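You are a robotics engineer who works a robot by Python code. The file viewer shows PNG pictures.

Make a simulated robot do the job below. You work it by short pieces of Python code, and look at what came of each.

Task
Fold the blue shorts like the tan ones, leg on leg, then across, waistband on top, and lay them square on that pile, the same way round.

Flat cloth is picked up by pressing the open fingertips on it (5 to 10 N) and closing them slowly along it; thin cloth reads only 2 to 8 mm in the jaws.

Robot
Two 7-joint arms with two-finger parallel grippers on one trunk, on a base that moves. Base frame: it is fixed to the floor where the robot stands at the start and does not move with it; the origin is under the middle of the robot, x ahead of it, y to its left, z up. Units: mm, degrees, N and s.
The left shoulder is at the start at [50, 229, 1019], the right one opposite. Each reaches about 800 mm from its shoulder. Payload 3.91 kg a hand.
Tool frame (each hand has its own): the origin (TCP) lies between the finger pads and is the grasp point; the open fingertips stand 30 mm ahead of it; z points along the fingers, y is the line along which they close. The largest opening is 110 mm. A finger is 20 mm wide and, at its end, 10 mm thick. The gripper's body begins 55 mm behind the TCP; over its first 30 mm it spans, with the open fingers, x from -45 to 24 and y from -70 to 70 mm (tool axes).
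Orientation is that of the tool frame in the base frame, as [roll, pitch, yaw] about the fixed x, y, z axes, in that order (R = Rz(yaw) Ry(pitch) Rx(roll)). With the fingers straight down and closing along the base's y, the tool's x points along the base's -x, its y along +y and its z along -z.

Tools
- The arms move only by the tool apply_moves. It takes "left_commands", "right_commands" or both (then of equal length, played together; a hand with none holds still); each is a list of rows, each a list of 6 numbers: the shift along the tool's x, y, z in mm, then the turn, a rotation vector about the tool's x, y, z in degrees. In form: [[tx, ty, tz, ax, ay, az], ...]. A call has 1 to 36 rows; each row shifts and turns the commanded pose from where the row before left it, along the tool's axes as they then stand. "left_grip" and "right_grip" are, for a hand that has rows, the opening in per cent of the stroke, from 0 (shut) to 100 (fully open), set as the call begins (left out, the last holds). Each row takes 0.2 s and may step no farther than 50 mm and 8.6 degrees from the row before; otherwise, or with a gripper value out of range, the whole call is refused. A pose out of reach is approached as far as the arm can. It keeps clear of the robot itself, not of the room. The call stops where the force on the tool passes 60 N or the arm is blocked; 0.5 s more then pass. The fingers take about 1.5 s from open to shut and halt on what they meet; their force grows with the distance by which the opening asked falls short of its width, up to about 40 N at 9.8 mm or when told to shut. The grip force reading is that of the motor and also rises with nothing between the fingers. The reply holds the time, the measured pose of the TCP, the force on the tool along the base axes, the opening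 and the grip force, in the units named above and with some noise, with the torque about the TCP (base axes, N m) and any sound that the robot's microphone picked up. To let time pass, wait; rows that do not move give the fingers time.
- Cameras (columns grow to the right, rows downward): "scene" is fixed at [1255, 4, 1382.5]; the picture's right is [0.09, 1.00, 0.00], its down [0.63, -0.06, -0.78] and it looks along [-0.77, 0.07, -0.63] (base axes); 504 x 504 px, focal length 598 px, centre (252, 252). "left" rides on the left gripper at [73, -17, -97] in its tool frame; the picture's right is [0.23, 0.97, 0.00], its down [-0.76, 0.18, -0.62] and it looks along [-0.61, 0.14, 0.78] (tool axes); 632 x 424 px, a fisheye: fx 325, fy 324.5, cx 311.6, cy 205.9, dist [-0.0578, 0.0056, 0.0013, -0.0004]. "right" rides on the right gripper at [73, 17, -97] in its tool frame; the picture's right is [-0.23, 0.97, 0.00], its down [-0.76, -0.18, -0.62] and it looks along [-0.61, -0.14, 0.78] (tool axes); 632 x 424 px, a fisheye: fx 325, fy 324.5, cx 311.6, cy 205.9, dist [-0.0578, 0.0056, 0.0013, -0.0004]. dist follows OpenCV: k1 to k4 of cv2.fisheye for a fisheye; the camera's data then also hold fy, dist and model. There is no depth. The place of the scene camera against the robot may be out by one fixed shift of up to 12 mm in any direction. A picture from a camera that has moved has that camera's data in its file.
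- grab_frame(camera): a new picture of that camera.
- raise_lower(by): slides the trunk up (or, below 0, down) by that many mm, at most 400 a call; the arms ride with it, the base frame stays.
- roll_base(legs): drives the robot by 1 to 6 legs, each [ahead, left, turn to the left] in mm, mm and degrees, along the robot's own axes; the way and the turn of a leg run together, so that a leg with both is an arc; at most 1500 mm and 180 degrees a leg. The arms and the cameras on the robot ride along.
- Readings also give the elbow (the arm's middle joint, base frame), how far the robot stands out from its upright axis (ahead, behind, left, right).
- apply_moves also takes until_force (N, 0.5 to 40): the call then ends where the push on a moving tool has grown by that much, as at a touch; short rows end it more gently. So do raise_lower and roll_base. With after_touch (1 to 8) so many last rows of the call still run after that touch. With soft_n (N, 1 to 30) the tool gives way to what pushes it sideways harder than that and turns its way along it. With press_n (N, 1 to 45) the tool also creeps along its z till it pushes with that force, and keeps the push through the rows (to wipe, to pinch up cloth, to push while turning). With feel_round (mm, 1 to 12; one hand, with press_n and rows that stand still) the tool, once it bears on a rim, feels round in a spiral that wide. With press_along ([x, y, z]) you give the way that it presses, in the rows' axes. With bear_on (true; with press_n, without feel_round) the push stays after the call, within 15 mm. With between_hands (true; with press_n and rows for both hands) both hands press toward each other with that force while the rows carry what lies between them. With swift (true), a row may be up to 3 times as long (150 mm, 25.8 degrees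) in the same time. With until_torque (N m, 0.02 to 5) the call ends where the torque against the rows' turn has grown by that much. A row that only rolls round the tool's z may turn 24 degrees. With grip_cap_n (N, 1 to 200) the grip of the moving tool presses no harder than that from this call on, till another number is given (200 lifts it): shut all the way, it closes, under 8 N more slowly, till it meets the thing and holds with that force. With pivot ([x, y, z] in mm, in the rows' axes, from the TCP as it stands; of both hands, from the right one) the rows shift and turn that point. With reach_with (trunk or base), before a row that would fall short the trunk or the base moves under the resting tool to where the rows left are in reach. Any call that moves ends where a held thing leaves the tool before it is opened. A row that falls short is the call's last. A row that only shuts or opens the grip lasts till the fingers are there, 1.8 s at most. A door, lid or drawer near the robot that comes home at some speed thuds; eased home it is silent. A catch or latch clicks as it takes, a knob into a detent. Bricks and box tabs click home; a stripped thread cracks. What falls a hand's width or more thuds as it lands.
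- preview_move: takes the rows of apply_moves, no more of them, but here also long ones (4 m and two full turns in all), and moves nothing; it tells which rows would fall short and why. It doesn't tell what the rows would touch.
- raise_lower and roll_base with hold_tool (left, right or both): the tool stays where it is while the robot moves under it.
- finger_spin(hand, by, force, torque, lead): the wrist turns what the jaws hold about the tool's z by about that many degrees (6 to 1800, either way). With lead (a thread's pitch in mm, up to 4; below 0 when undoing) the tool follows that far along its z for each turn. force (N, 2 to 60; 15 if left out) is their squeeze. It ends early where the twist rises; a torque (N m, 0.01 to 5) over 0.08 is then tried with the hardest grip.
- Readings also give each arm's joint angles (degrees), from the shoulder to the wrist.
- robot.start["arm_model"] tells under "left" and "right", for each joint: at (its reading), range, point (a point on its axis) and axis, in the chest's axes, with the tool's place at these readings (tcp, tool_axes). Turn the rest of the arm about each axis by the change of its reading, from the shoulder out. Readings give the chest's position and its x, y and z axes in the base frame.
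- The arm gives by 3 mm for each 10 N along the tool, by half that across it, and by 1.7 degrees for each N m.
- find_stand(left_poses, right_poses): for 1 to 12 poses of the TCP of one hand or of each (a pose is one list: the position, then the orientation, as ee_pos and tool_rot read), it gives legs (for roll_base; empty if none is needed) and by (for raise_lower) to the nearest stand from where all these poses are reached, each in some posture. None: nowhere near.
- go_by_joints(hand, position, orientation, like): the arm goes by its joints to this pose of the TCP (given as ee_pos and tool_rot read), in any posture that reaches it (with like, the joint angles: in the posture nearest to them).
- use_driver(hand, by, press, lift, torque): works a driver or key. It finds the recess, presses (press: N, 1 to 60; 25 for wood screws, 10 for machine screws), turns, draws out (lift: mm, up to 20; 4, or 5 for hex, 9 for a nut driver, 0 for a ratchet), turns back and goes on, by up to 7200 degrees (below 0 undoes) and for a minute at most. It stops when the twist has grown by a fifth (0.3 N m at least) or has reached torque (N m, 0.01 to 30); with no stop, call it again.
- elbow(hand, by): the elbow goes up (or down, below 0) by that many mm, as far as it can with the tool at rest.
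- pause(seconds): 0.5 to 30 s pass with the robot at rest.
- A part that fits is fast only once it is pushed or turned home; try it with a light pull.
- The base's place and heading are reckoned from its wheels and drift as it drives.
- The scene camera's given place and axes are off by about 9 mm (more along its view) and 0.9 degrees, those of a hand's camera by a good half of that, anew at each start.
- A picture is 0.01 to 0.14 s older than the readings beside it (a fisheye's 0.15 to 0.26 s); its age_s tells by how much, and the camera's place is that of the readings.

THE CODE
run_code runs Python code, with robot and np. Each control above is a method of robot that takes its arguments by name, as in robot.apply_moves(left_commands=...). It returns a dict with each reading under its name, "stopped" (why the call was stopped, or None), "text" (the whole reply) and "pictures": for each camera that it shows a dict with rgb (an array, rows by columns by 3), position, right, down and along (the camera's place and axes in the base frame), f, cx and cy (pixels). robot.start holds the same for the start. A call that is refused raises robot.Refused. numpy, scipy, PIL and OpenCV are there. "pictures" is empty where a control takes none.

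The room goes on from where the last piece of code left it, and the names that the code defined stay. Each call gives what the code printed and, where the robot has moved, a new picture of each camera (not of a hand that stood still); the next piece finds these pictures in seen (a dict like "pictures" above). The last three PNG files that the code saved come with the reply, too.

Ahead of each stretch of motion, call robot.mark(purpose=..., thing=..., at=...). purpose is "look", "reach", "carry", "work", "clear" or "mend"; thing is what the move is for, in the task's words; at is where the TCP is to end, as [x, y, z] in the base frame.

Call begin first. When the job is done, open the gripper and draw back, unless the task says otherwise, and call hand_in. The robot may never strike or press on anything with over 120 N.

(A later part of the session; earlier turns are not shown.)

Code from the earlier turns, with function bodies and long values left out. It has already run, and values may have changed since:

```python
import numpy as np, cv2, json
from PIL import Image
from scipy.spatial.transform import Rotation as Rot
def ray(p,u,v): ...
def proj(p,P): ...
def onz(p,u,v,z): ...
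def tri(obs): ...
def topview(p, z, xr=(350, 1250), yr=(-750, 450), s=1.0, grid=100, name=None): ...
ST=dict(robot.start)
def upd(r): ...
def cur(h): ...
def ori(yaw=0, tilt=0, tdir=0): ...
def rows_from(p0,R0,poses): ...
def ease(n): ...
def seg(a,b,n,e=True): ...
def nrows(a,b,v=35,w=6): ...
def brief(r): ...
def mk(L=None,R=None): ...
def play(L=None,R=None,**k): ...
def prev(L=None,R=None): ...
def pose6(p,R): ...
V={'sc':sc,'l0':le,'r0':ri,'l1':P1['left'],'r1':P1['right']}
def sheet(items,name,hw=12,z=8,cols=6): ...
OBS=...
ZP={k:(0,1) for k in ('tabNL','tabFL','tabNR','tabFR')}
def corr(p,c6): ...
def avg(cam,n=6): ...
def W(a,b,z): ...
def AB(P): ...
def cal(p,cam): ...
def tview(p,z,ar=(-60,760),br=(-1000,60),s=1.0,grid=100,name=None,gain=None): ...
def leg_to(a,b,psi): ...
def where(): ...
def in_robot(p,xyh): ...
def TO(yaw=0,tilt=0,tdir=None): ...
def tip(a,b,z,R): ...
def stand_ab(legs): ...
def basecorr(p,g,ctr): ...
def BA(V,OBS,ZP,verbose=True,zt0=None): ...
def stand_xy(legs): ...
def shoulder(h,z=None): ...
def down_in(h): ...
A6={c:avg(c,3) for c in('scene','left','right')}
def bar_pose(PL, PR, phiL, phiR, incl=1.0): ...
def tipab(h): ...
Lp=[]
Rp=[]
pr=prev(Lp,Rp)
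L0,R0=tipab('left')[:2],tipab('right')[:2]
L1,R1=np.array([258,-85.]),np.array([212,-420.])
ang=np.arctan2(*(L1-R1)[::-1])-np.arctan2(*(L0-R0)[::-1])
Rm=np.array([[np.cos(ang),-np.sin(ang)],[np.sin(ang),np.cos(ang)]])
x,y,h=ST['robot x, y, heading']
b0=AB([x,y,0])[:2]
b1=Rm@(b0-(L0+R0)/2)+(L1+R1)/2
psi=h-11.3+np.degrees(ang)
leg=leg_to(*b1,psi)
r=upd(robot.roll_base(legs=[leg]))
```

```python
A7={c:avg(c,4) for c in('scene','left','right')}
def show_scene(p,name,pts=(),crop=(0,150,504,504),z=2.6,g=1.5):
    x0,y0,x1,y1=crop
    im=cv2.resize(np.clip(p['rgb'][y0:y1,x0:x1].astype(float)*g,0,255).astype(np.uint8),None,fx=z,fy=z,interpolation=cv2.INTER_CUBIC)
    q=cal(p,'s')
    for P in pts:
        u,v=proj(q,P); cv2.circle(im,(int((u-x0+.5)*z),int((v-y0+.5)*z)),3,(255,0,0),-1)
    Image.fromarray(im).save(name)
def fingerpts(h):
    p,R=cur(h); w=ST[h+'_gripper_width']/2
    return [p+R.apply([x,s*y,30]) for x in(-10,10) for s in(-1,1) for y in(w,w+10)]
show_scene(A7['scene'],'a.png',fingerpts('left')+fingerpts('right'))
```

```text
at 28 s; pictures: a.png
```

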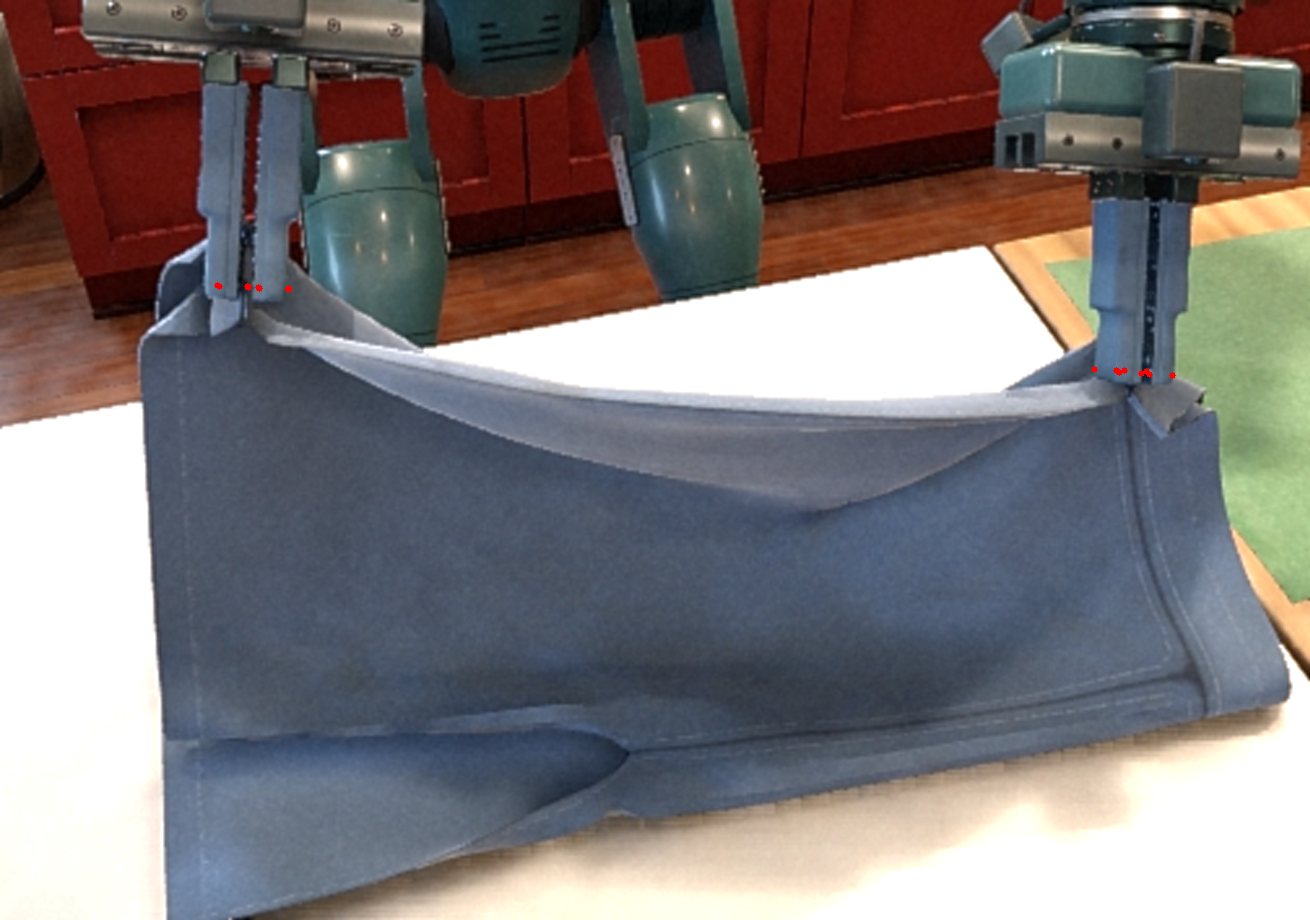

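```python
L0,R0=tipab('left'),tipab('right')
L1=np.array([208,-85,866.]); R1=np.array([108,-423,872.])
Lp=[];Rp=[]
for s in ease(10):
    a,b=bar_pose(L0+(L1-L0)*s,R0+(R1-R0)*s+np.array([-8,0,6])*np.sin(np.pi*s),38+24*s,40.5+29.5*s,0.9); Lp.append(a);Rp.append(b)
print(np.linalg.norm(L0-R0),np.linalg.norm(L1-R1))
pr=prev(Lp,Rp)
if 'every row' in pr['text']:
    r=play(Lp,Rp); where()
    A8={c:avg(c,4) for c in('scene','left','right')}
    show_scene(A8['scene'],'a.png',fingerpts('left')+fingerpts('right'))
    tview(cal(A8['scene'],'s'),813,ar=(-30,460),br=(-560,40),s=2.2,grid=50,name='b.png',gain=(35,2))
```

```text
349.50018900011906 352.5336863336609
left hand would fall short: row 9, 10 (row 9: joint 5 at its end (1 is at the shoulder); short by 7.0 mm and 2.0 degrees; another posture of the arm reaches the last pose; with reach_with the robot looks for a place from which the rows are in reach)
right hand would fall short: row 10 (row 10: joint 3, 5 at its end (1 is at the shoulder); short by 7.0 mm and 1.0 degrees; another posture of the arm reaches the last pose; with reach_with the robot looks for a place from which the rows are in reach)
at 28 s; pictures: scene
```

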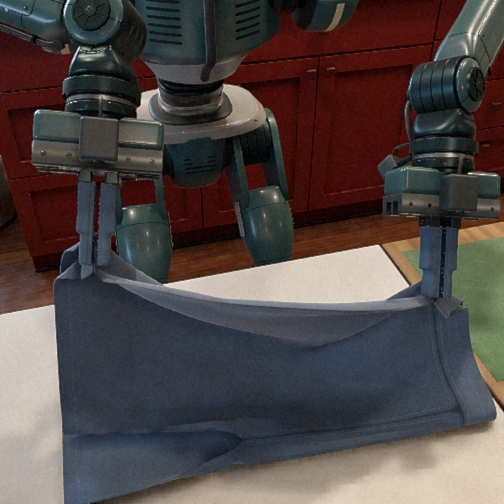

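```python
def descent(L1,R1,pl,pr_,n=10,pl0=38,pr0=40.5):
    L0,R0=tipab('left'),tipab('right'); Lp=[];Rp=[]
    for s in ease(n):
        a,b=bar_pose(L0+(L1-L0)*s,R0+(R1-R0)*s+np.array([-8,0,6])*np.sin(np.pi*s),pl0+(pl-pl0)*s,pr0+(pr_-pr0)*s,0.9); Lp.append(a);Rp.append(b)
    return Lp,Rp
for pl,pr_ in((58,66),(55,63),(52,60),(48,55)):
    Lp,Rp=descent(L1,R1,pl,pr_)
    ex=bar_pose(L1+[-20,0,-18],R1+[-20,0,-22],pl,pr_)
    print(pl,pr_); prev(Lp+[ex[0]],Rp+[ex[1]])
```

```text
58 66
left hand would fall short: row 11 (row 11: joint 5 at its end (1 is at the shoulder); short by 18.0 mm and 1.0 degrees; another posture of the arm reaches the last pose; with reach_with the robot looks for a place from which the rows are in reach)
right hand would fall short: row 11 (row 11: joint 3, 5 at its end (1 is at the shoulder); short by 11.0 mm and 1.0 degrees; another posture of the arm reaches the last pose; with reach_with the robot looks for a place from which the rows are in reach)
55 63
every row is in reach
52 60
every row is in reach
48 55
every row is in reach
at 28 s; pictures: scene
```

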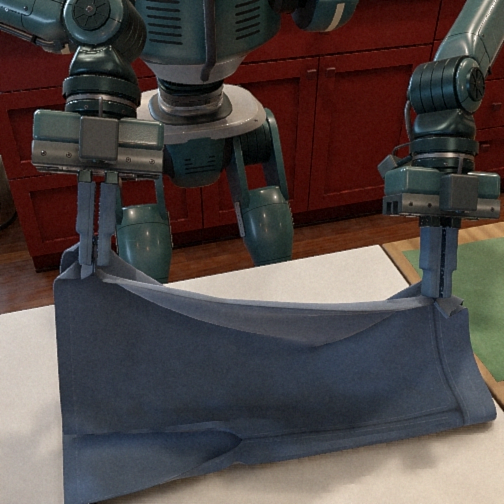

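```python
Lp,Rp=descent(L1,R1,54,62)
r=play(Lp,Rp); where()
A8={c:avg(c,4) for c in('scene','left','right')}
show_scene(A8['scene'],'a.png',fingerpts('left')+fingerpts('right'))
tview(cal(A8['scene'],'s'),813,ar=(-30,460),br=(-560,40),s=2.2,grid=50,name='b.png',gain=(35,2))
```

```text
t 30.5 stopped None
  left [711.4, 239.3, 884.6] [-177.9, 54.2, 176.5] F [0.5, -0.3, 0.1] w 3.4 g 39.6 elb [389.0, 468.0, 1127.0]
  right [677.2, -111.4, 886.0] [-177.9, 61.9, 176.7] F [-0.2, 0.1, -0.1] w 3.7 g 40.2 elb [544.0, -332.1, 1156.0]
base a,b,psi [-390.  -202.9] -1.7 chest z 1121.2 stands out [600.0, 300.0, 490.0, 470.0]
  left tip [207.1 -84.5 867.1] joints [93.5, 41.4, -118.1, 106.3, -159.1, 43.4, -87.8]
  right tip [ 106.9 -422.1  871.9] joints [100.7, 34.7, -134.5, 125.6, -163.7, 87.0, -51.4]
at 31 s; pictures: scene, right, left, a.png, b.png
```

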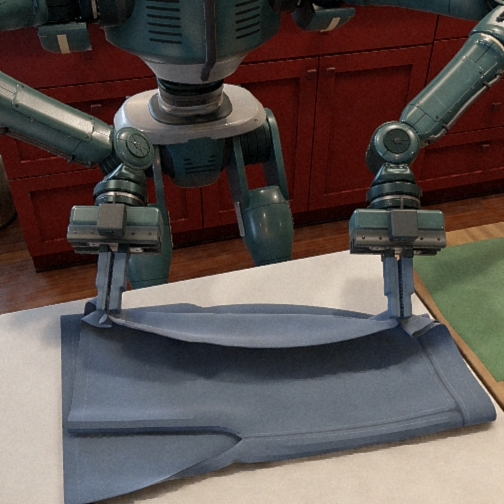

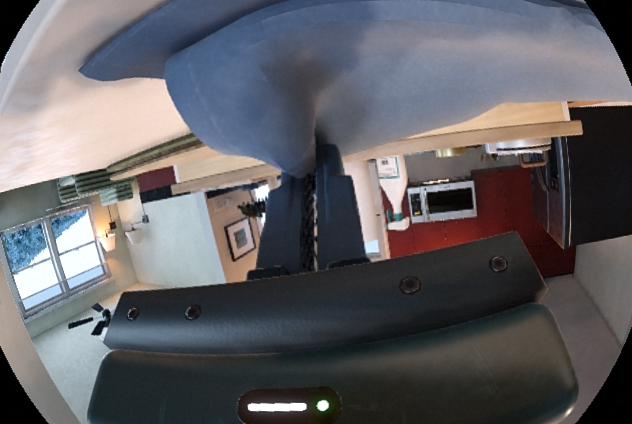

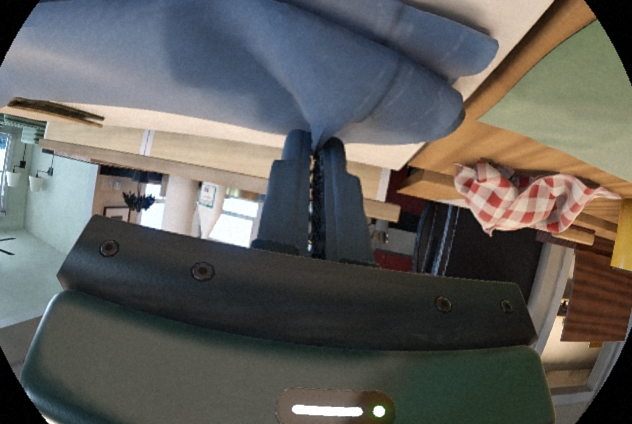

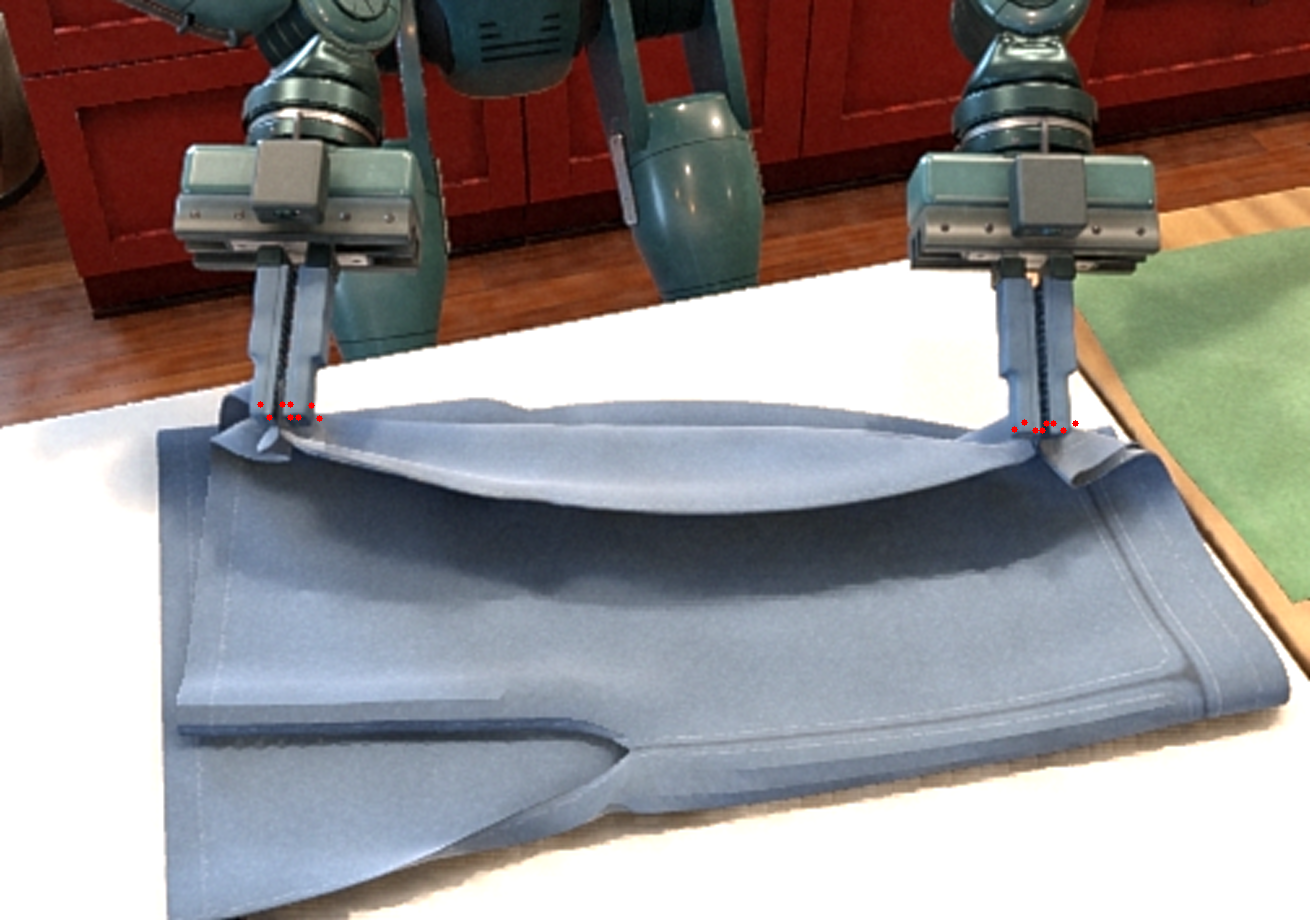

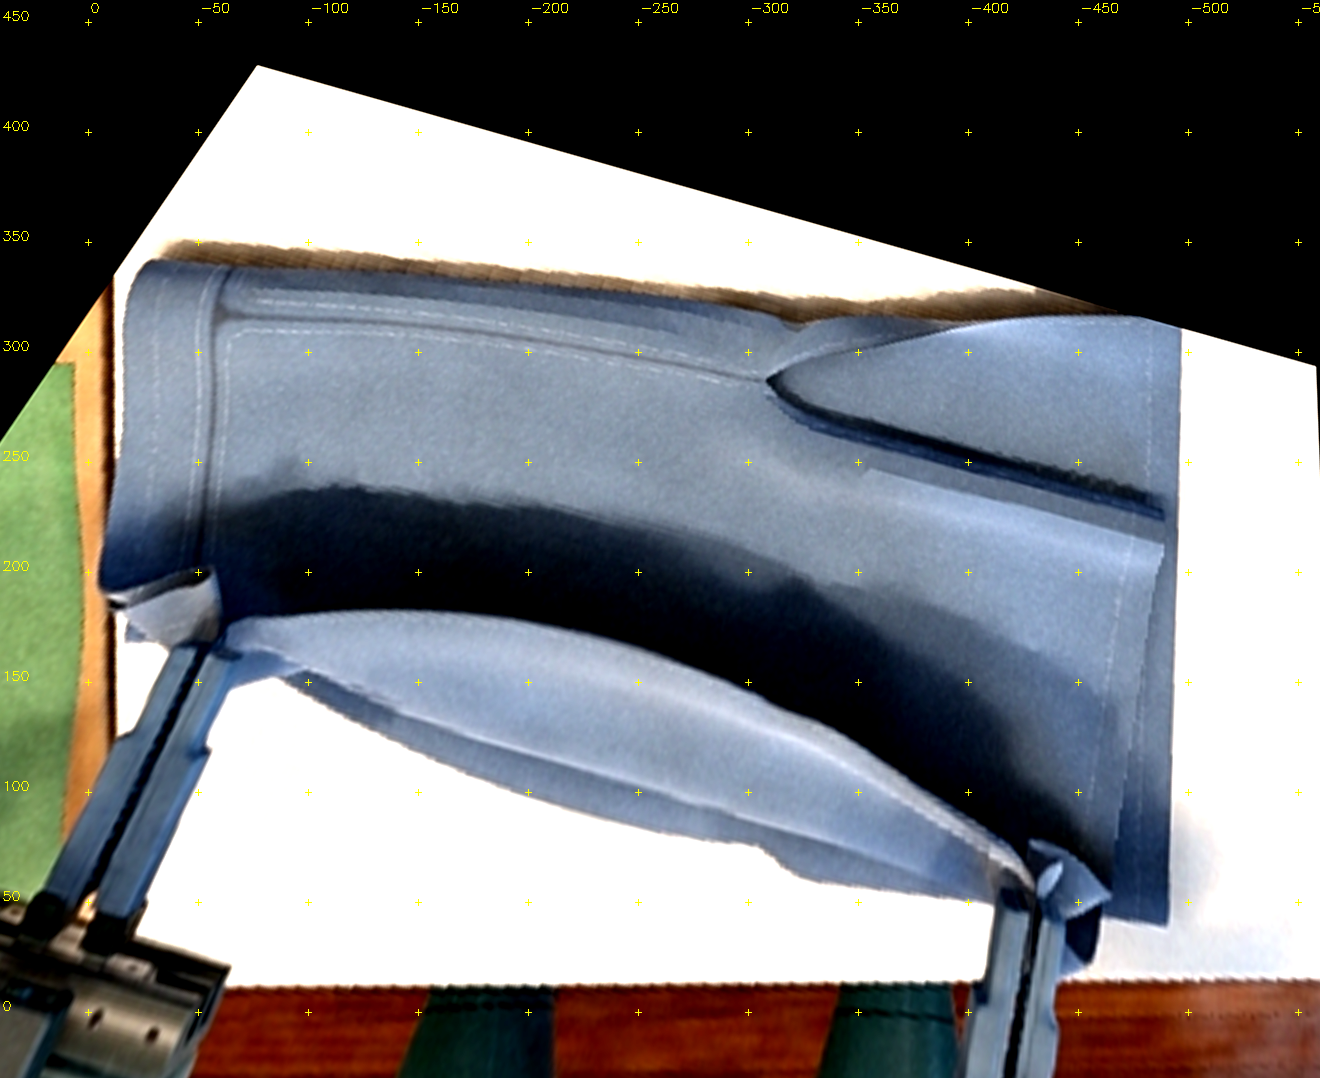

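```python
L0,R0=tipab('left'),tipab('right')
L1=np.array([284,-84,952.]); R1=np.array([286,-425,1042.])
Lp=[];Rp=[]
for s in ease(10):
    a,b=bar_pose(L0+(L1-L0)*s,R0+(R1-R0)*s+np.array([-10,0,10])*np.sin(np.pi*s),54,62,0.9); Lp.append(a);Rp.append(b)
print(np.linalg.norm(L1-R1))
pr=prev(Lp,Rp)
if 'every row' in pr['text']:
    robot.mark(purpose="mend",thing="top leg of the blue shorts, laid too far over",at=list(map(float,Rp[-1][0])))
    r=play(Lp,Rp); where()
    A9={c:avg(c,4) for c in('scene','left','right')}
    show_scene(A9['scene'],'a.png',fingerpts('left')+fingerpts('right'))
    tview(cal(A9['scene'],'s'),813,ar=(-30,460),br=(-560,40),s=2.2,grid=50,name='b.png',gain=(35,2))
```

```text
352.6825768307814
every row is in reach
t 33.3 stopped None
  left [786.6, 251.2, 968.3] [-158.8, 51.9, -151.4] F [1.1, -0.2, 0.1] w 3.4 g 39.8 elb [415.0, 437.1, 1162.1]
  right [853.4, -84.1, 1056.3] [-153.7, 59.4, -145.6] F [0.1, 0.3, -1.0] w 3.7 g 40.6 elb [521.0, -332.1, 1238.1]
base a,b,psi [-390.  -202.9] -1.7 chest z 1121.0 stands out [690.0, 300.0, 460.0, 460.0]
  left tip [284.1 -84.1 951. ] joints [100.3, 33.8, -112.4, 92.1, -138.7, 46.4, -84.8]
  right tip [ 286.2 -425.3 1042.6] joints [118.6, 34.1, -126.5, 94.9, -137.7, 49.9, -100.8]
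at 34 s; pictures: scene, right, left, a.png, b.png
```

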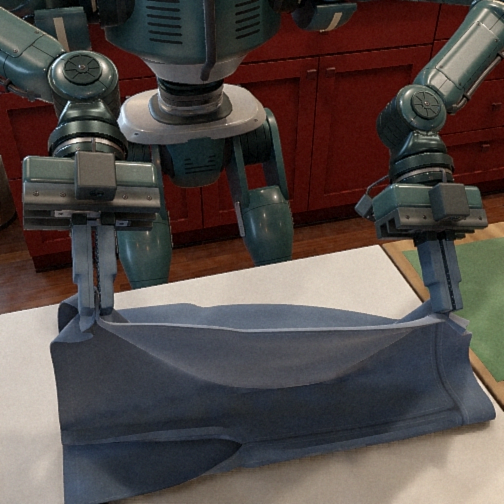

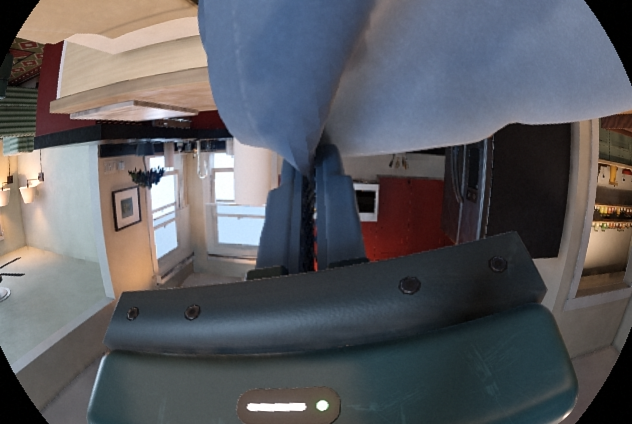

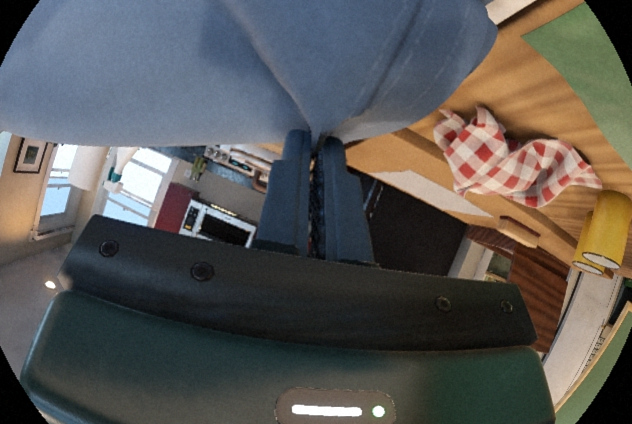

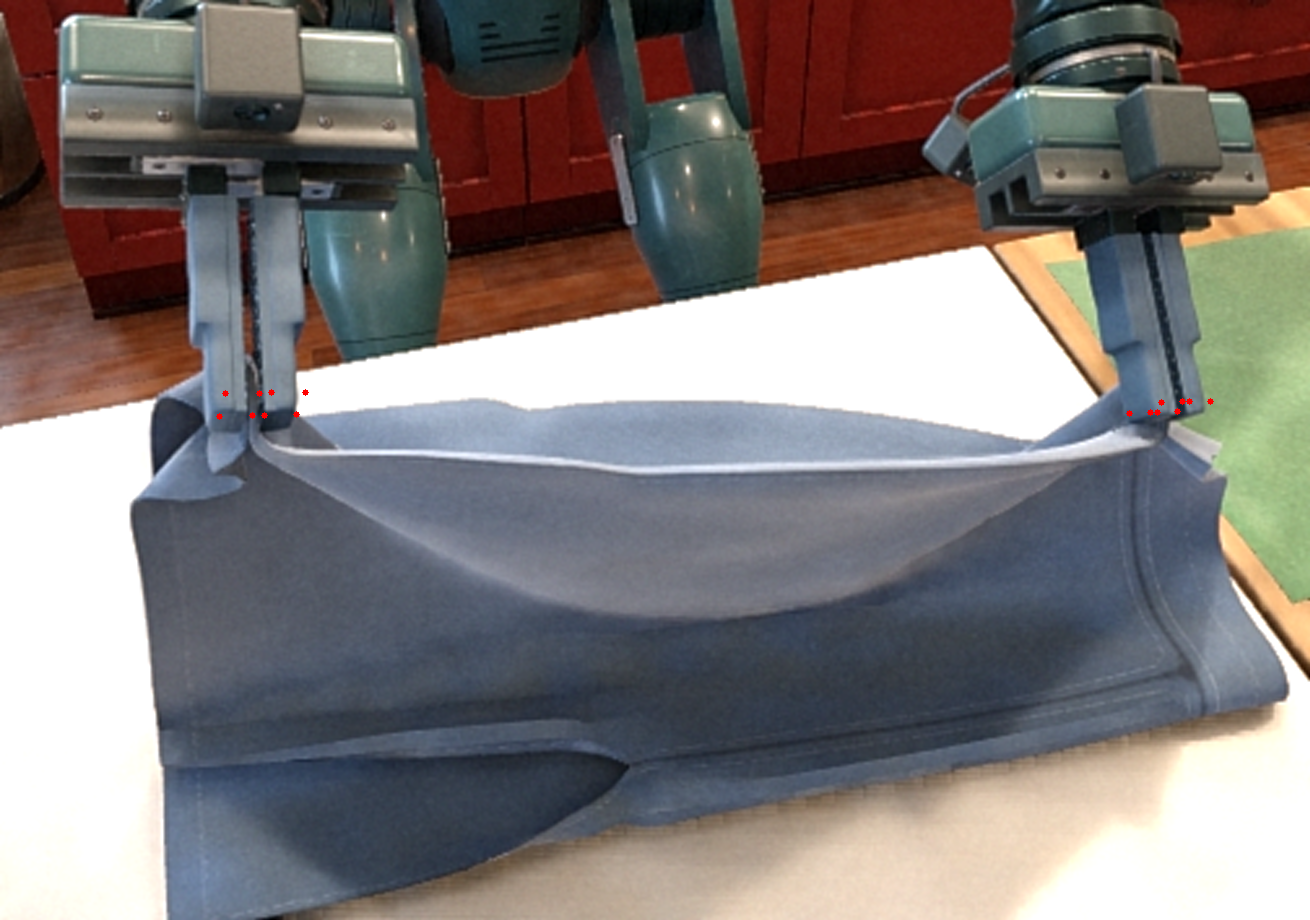

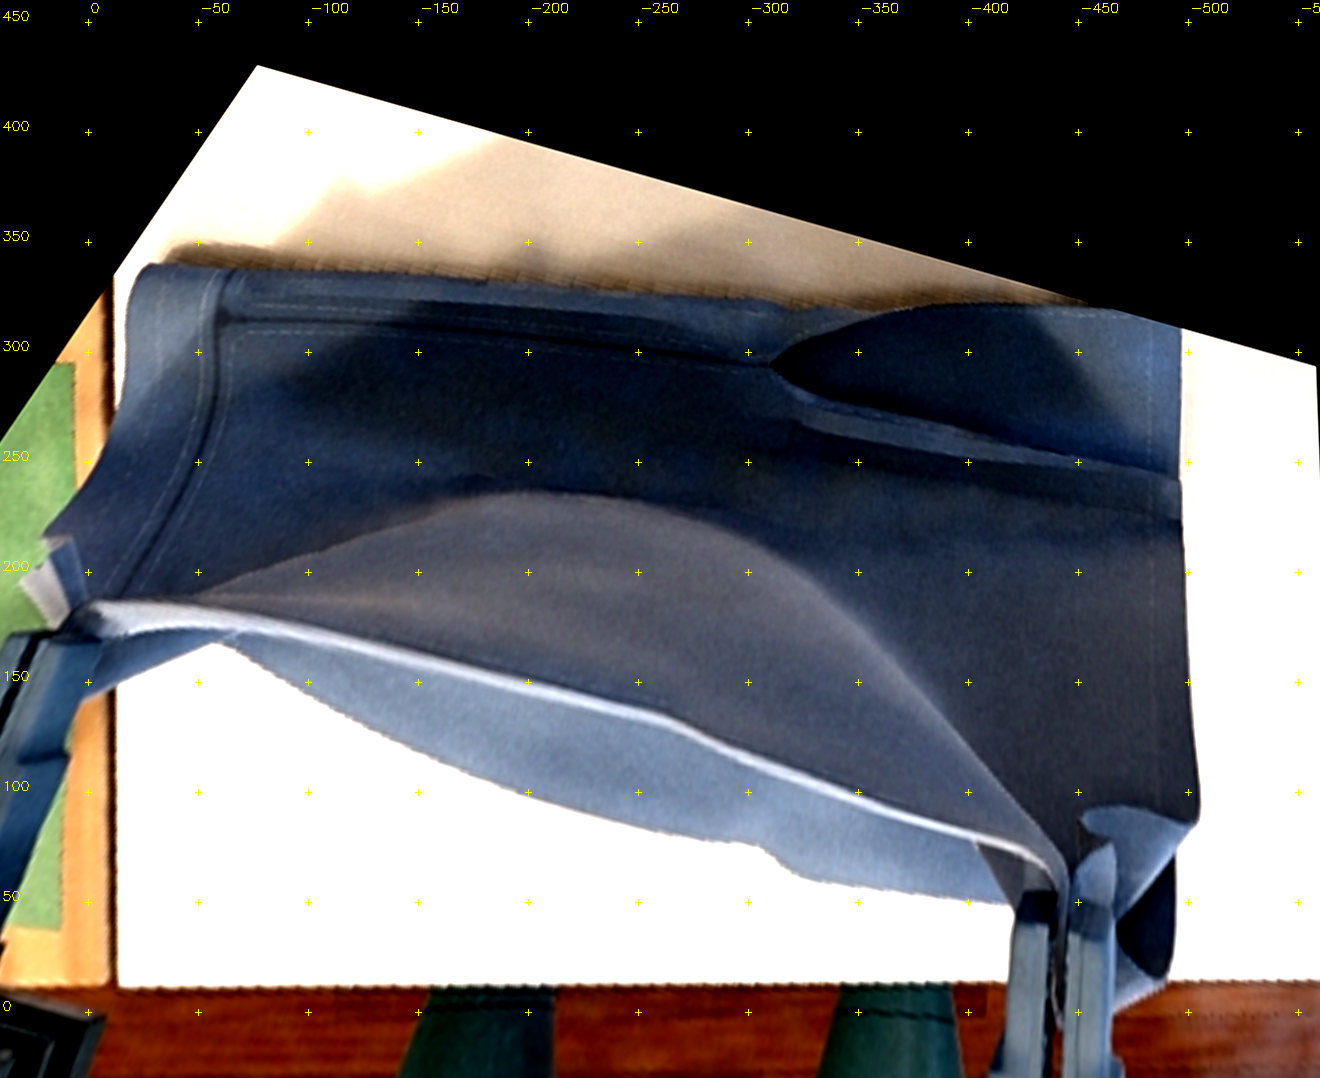

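```python
L0,R0=tipab('left'),tipab('right')
L1=np.array([385,-85,958.]); R1=np.array([395,-426,1046.])
Lp=[];Rp=[]
for s in ease(6):
    a,b=bar_pose(L0+(L1-L0)*s+np.array([0,0,8])*np.sin(np.pi*s),R0+(R1-R0)*s+np.array([0,0,8])*np.sin(np.pi*s),54,62,0.9); Lp.append(a);Rp.append(b)
print(np.linalg.norm(L1-R1))
pr=prev(Lp,Rp)
if 'every row' in pr['text']:
    robot.mark(purpose="mend",thing="top leg of the blue shorts, laid too far over",at=list(map(float,Rp[-1][0])))
    r=play(Lp,Rp); where()
    A9={c:avg(c,4) for c in('scene','left','right')}
    show_scene(A9['scene'],'a.png',fingerpts('left')+fingerpts('right'))
    tview(cal(A9['scene'],'s'),807,ar=(-30,460),br=(-560,40),s=2.2,grid=50,name='b.png',gain=(25,2))
else: print(pr['text'])
```

```text
352.3137805990563
every row is in reach
t 35.8 stopped None
  left [885.7, 269.2, 975.5] [-158.1, 52.1, -149.6] F [0.9, -0.1, -0.2] w 3.4 g 39.8 elb [459.0, 374.0, 1147.2]
  right [959.6, -63.5, 1059.7] [-153.4, 59.3, -143.7] F [0.2, 0.1, -0.3] w 3.7 g 39.3 elb [554.8, -259.2, 1200.9]
base a,b,psi [-390.  -202.9] -1.7 chest z 1120.2 stands out [800.0, 300.0, 390.0, 400.0]
  left tip [385.  -85.4 958.4] joints [96.5, 19.8, -111.5, 59.0, -120.6, 34.6, -105.1]
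  right tip [ 394.5 -425.2 1046. ] joints [107.9, 20.9, -122.3, 59.4, -122.1, 35.5, -122.9]
at 36 s; pictures: scene, right, left, a.png, b.png
```

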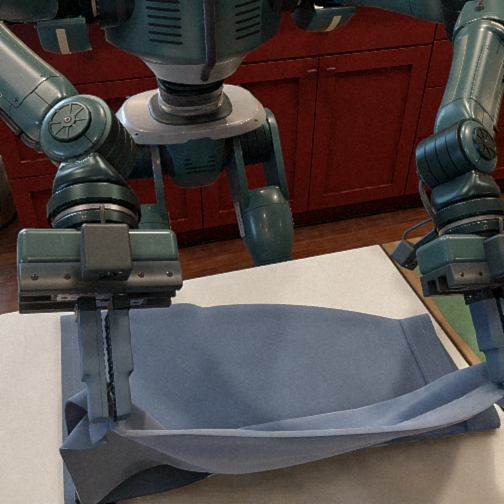

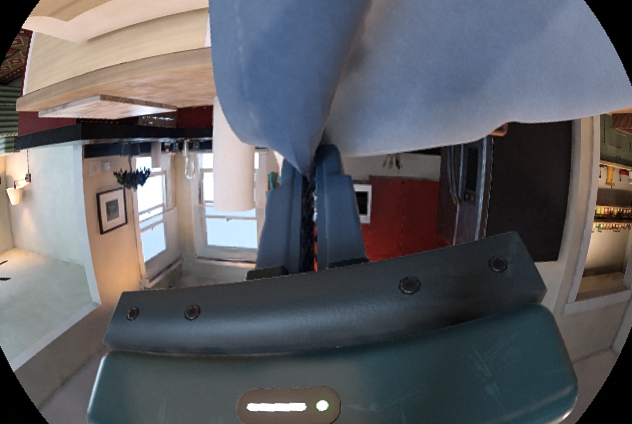

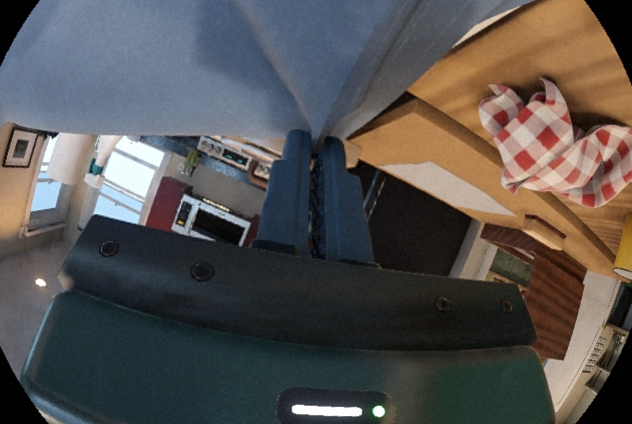

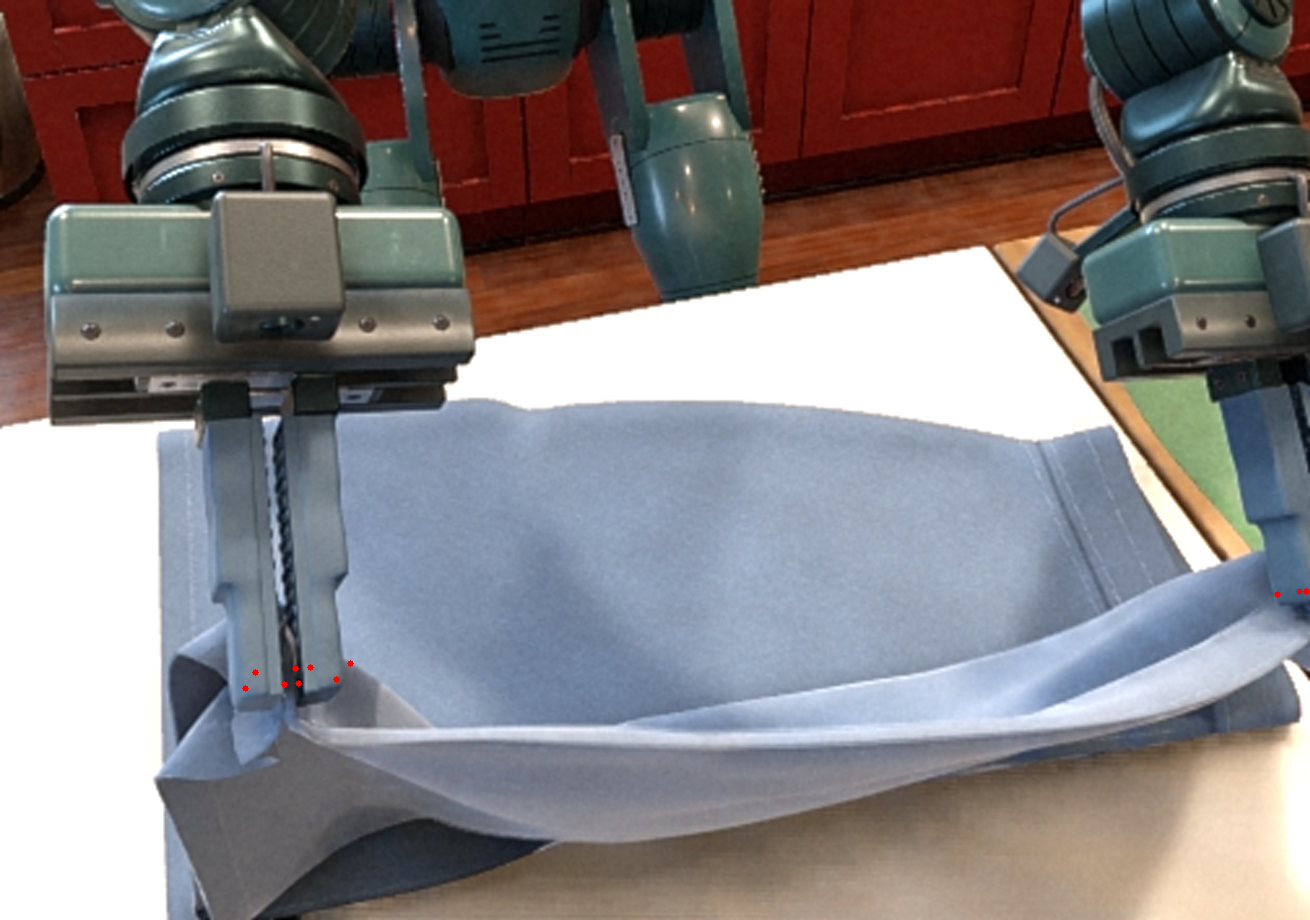

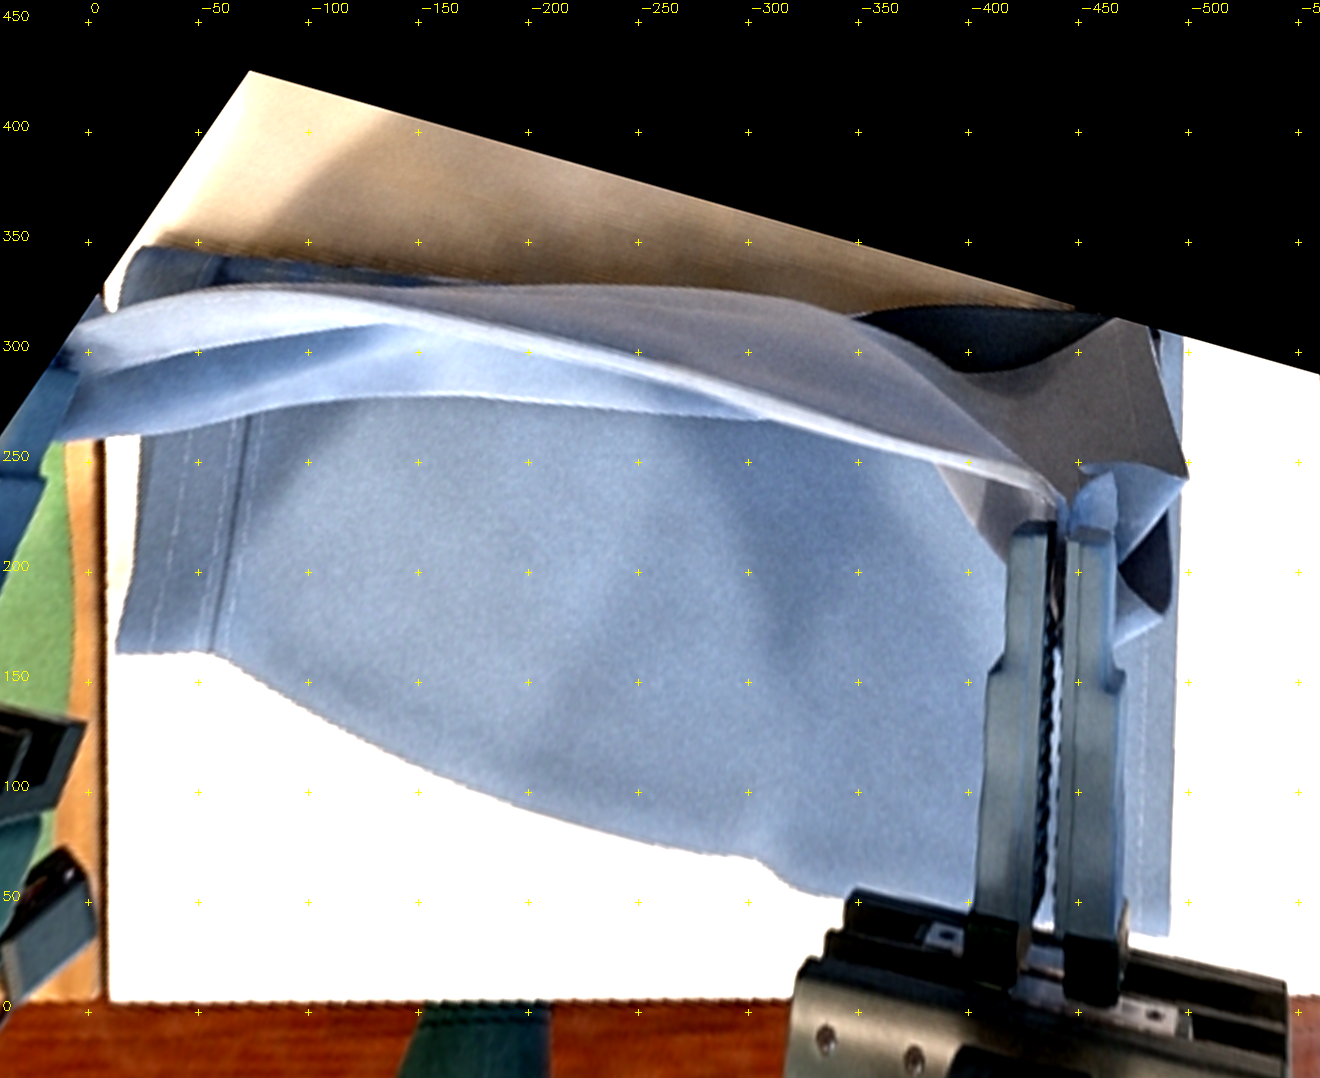

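```python
L0,R0=tipab('left'),tipab('right')
L1=np.array([430,-86,974.]); R1=np.array([446,-426,1066.])
Lp=[];Rp=[]
for s in ease(4):
    a,b=bar_pose(L0+(L1-L0)*s,R0+(R1-R0)*s,54+3*s,62+2*s,0.9); Lp.append(a);Rp.append(b)
print(np.linalg.norm(L1-R1))
pr=prev(Lp,Rp)
if 'every row' in pr['text']:
    robot.mark(purpose="mend",thing="top leg of the blue shorts, laid too far over",at=list(map(float,Rp[-1][0])))
    r=play(Lp,Rp); where()
    A9={c:avg(c,4) for c in('scene','left','right')}
    tview(cal(A9['scene'],'s'),807,ar=(-30,460),br=(-560,40),s=2.2,grid=50,name='b.png',gain=(25,2))
```

```text
352.5904139366242
every row is in reach
t 37.9 stopped None
  left [929.1, 276.7, 989.2] [-155.9, 54.4, -145.7] F [0.7, -0.2, 0.0] w 3.4 g 39.6 elb [477.9, 327.1, 1130.1]
  right [1010.2, -55.5, 1079.1] [-150.8, 60.8, -139.9] F [-0.1, 0.5, -0.4] w 3.7 g 40.2 elb [564.9, -200.0, 1168.0]
base a,b,psi [-390.  -202.9] -1.7 chest z 1120.2 stands out [850.0, 300.0, 340.0, 340.0]
  left tip [429.9 -85.8 973.3] joints [93.0, 10.5, -108.7, 38.3, -111.5, 30.8, -118.1]
  right tip [ 446.2 -426.7 1066.3] joints [100.6, 10.4, -116.4, 31.3, -103.3, 29.2, -150.6]
at 39 s; pictures: scene, right, left, b.png
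```

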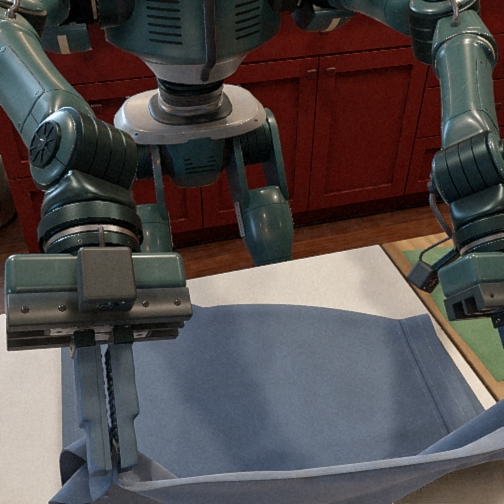

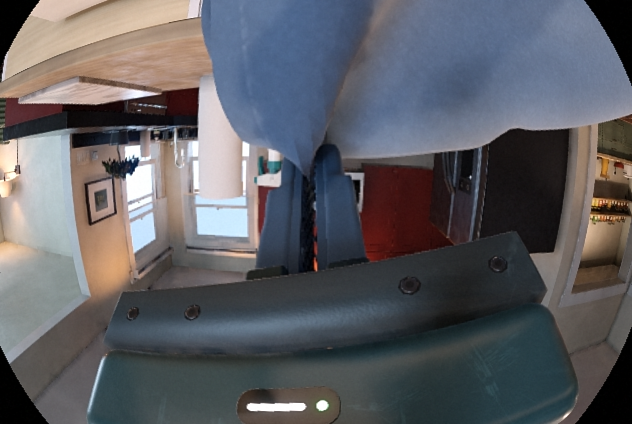

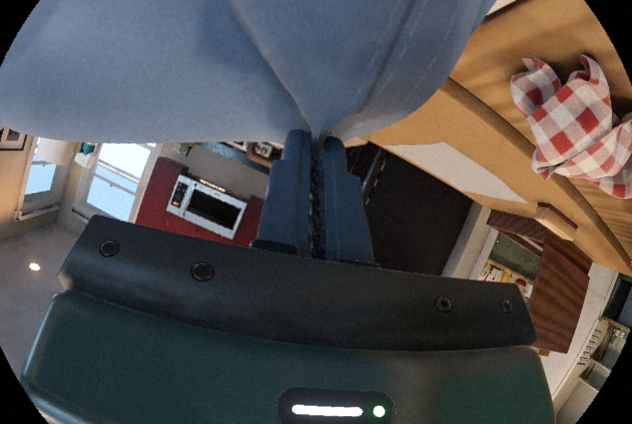

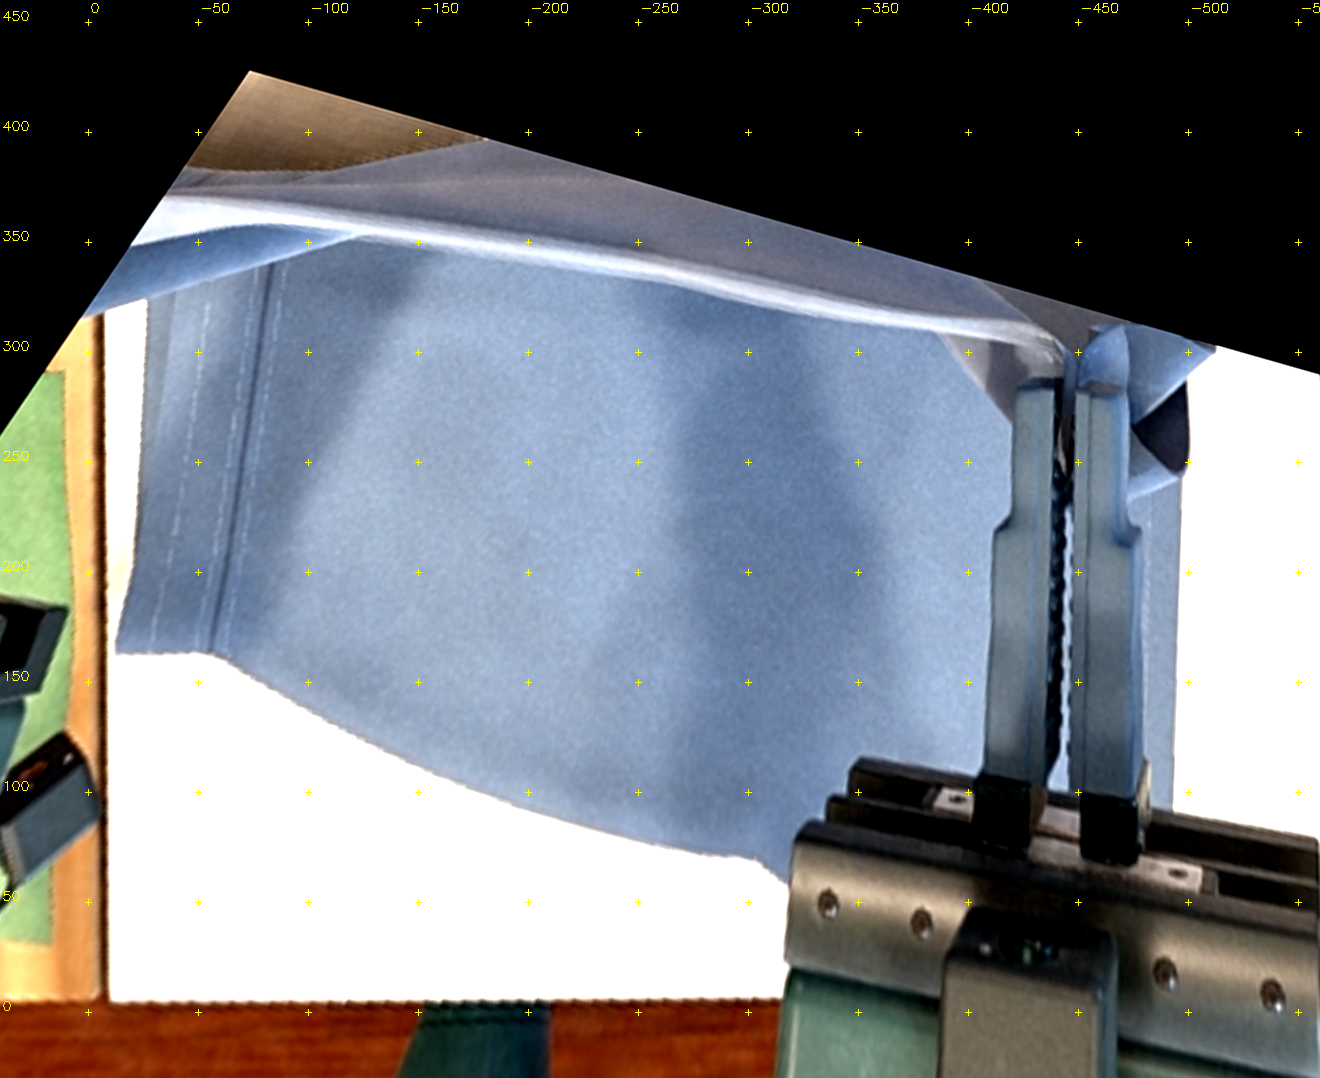

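```python
def curve(pts,n):
    from scipy.interpolate import PchipInterpolator
    pts=np.array(pts,float); d=np.r_[0,np.cumsum(np.linalg.norm(np.diff(pts[:,:3],axis=0),axis=1))]
    f=PchipInterpolator(d/d[-1],pts,axis=0); return f(ease(n))
cl=curve([[*tipab('left'),57],[385,-85,956,55],[302,-84,946,54]],7)
cr=curve([[*tipab('right'),64],[397,-426,1045,63],[303,-425,1033,62]],7)
Lp=[];Rp=[]
for l,r_ in zip(cl,cr):
    a,b=bar_pose(l[:3],r_[:3],l[3],r_[3],0.9); Lp.append(a);Rp.append(b)
pr=prev(Lp,Rp)
if 'every row' in pr['text']:
    robot.mark(purpose="work",thing="fold the blue shorts leg on leg",at=list(map(float,W(100,-423,880))))
    r=play(Lp,Rp); where()
    A9={c:avg(c,4) for c in('scene','left','right')}
    show_scene(A9['scene'],'a.png')
    tview(cal(A9['scene'],'s'),813,ar=(-30,460),br=(-560,40),s=2.2,grid=50,name='b.png',gain=(25,2.5))
```

```text
every row is in reach
t 42.0 stopped None
  left [804.0, 255.4, 963.6] [-158.9, 52.2, -151.7] F [0.9, -0.1, -0.4] w 3.4 g 39.6 elb [422.9, 427.8, 1159.0]
  right [869.7, -80.6, 1047.0] [-154.1, 59.5, -145.4] F [0.0, 0.2, -0.7] w 3.7 g 39.7 elb [529.2, -324.9, 1225.0]
base a,b,psi [-390.  -202.9] -1.7 chest z 1119.4 stands out [700.0, 300.0, 450.0, 460.0]
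  left tip [302.1 -83.4 946.4] joints [100.1, 31.6, -113.6, 87.1, -137.5, 43.3, -86.2]
  right tip [ 302.9 -424.8 1033.3] joints [115.5, 33.0, -125.0, 90.4, -138.0, 47.8, -102.5]
at 43 s; pictures: scene, right, left, a.png, b.png
```

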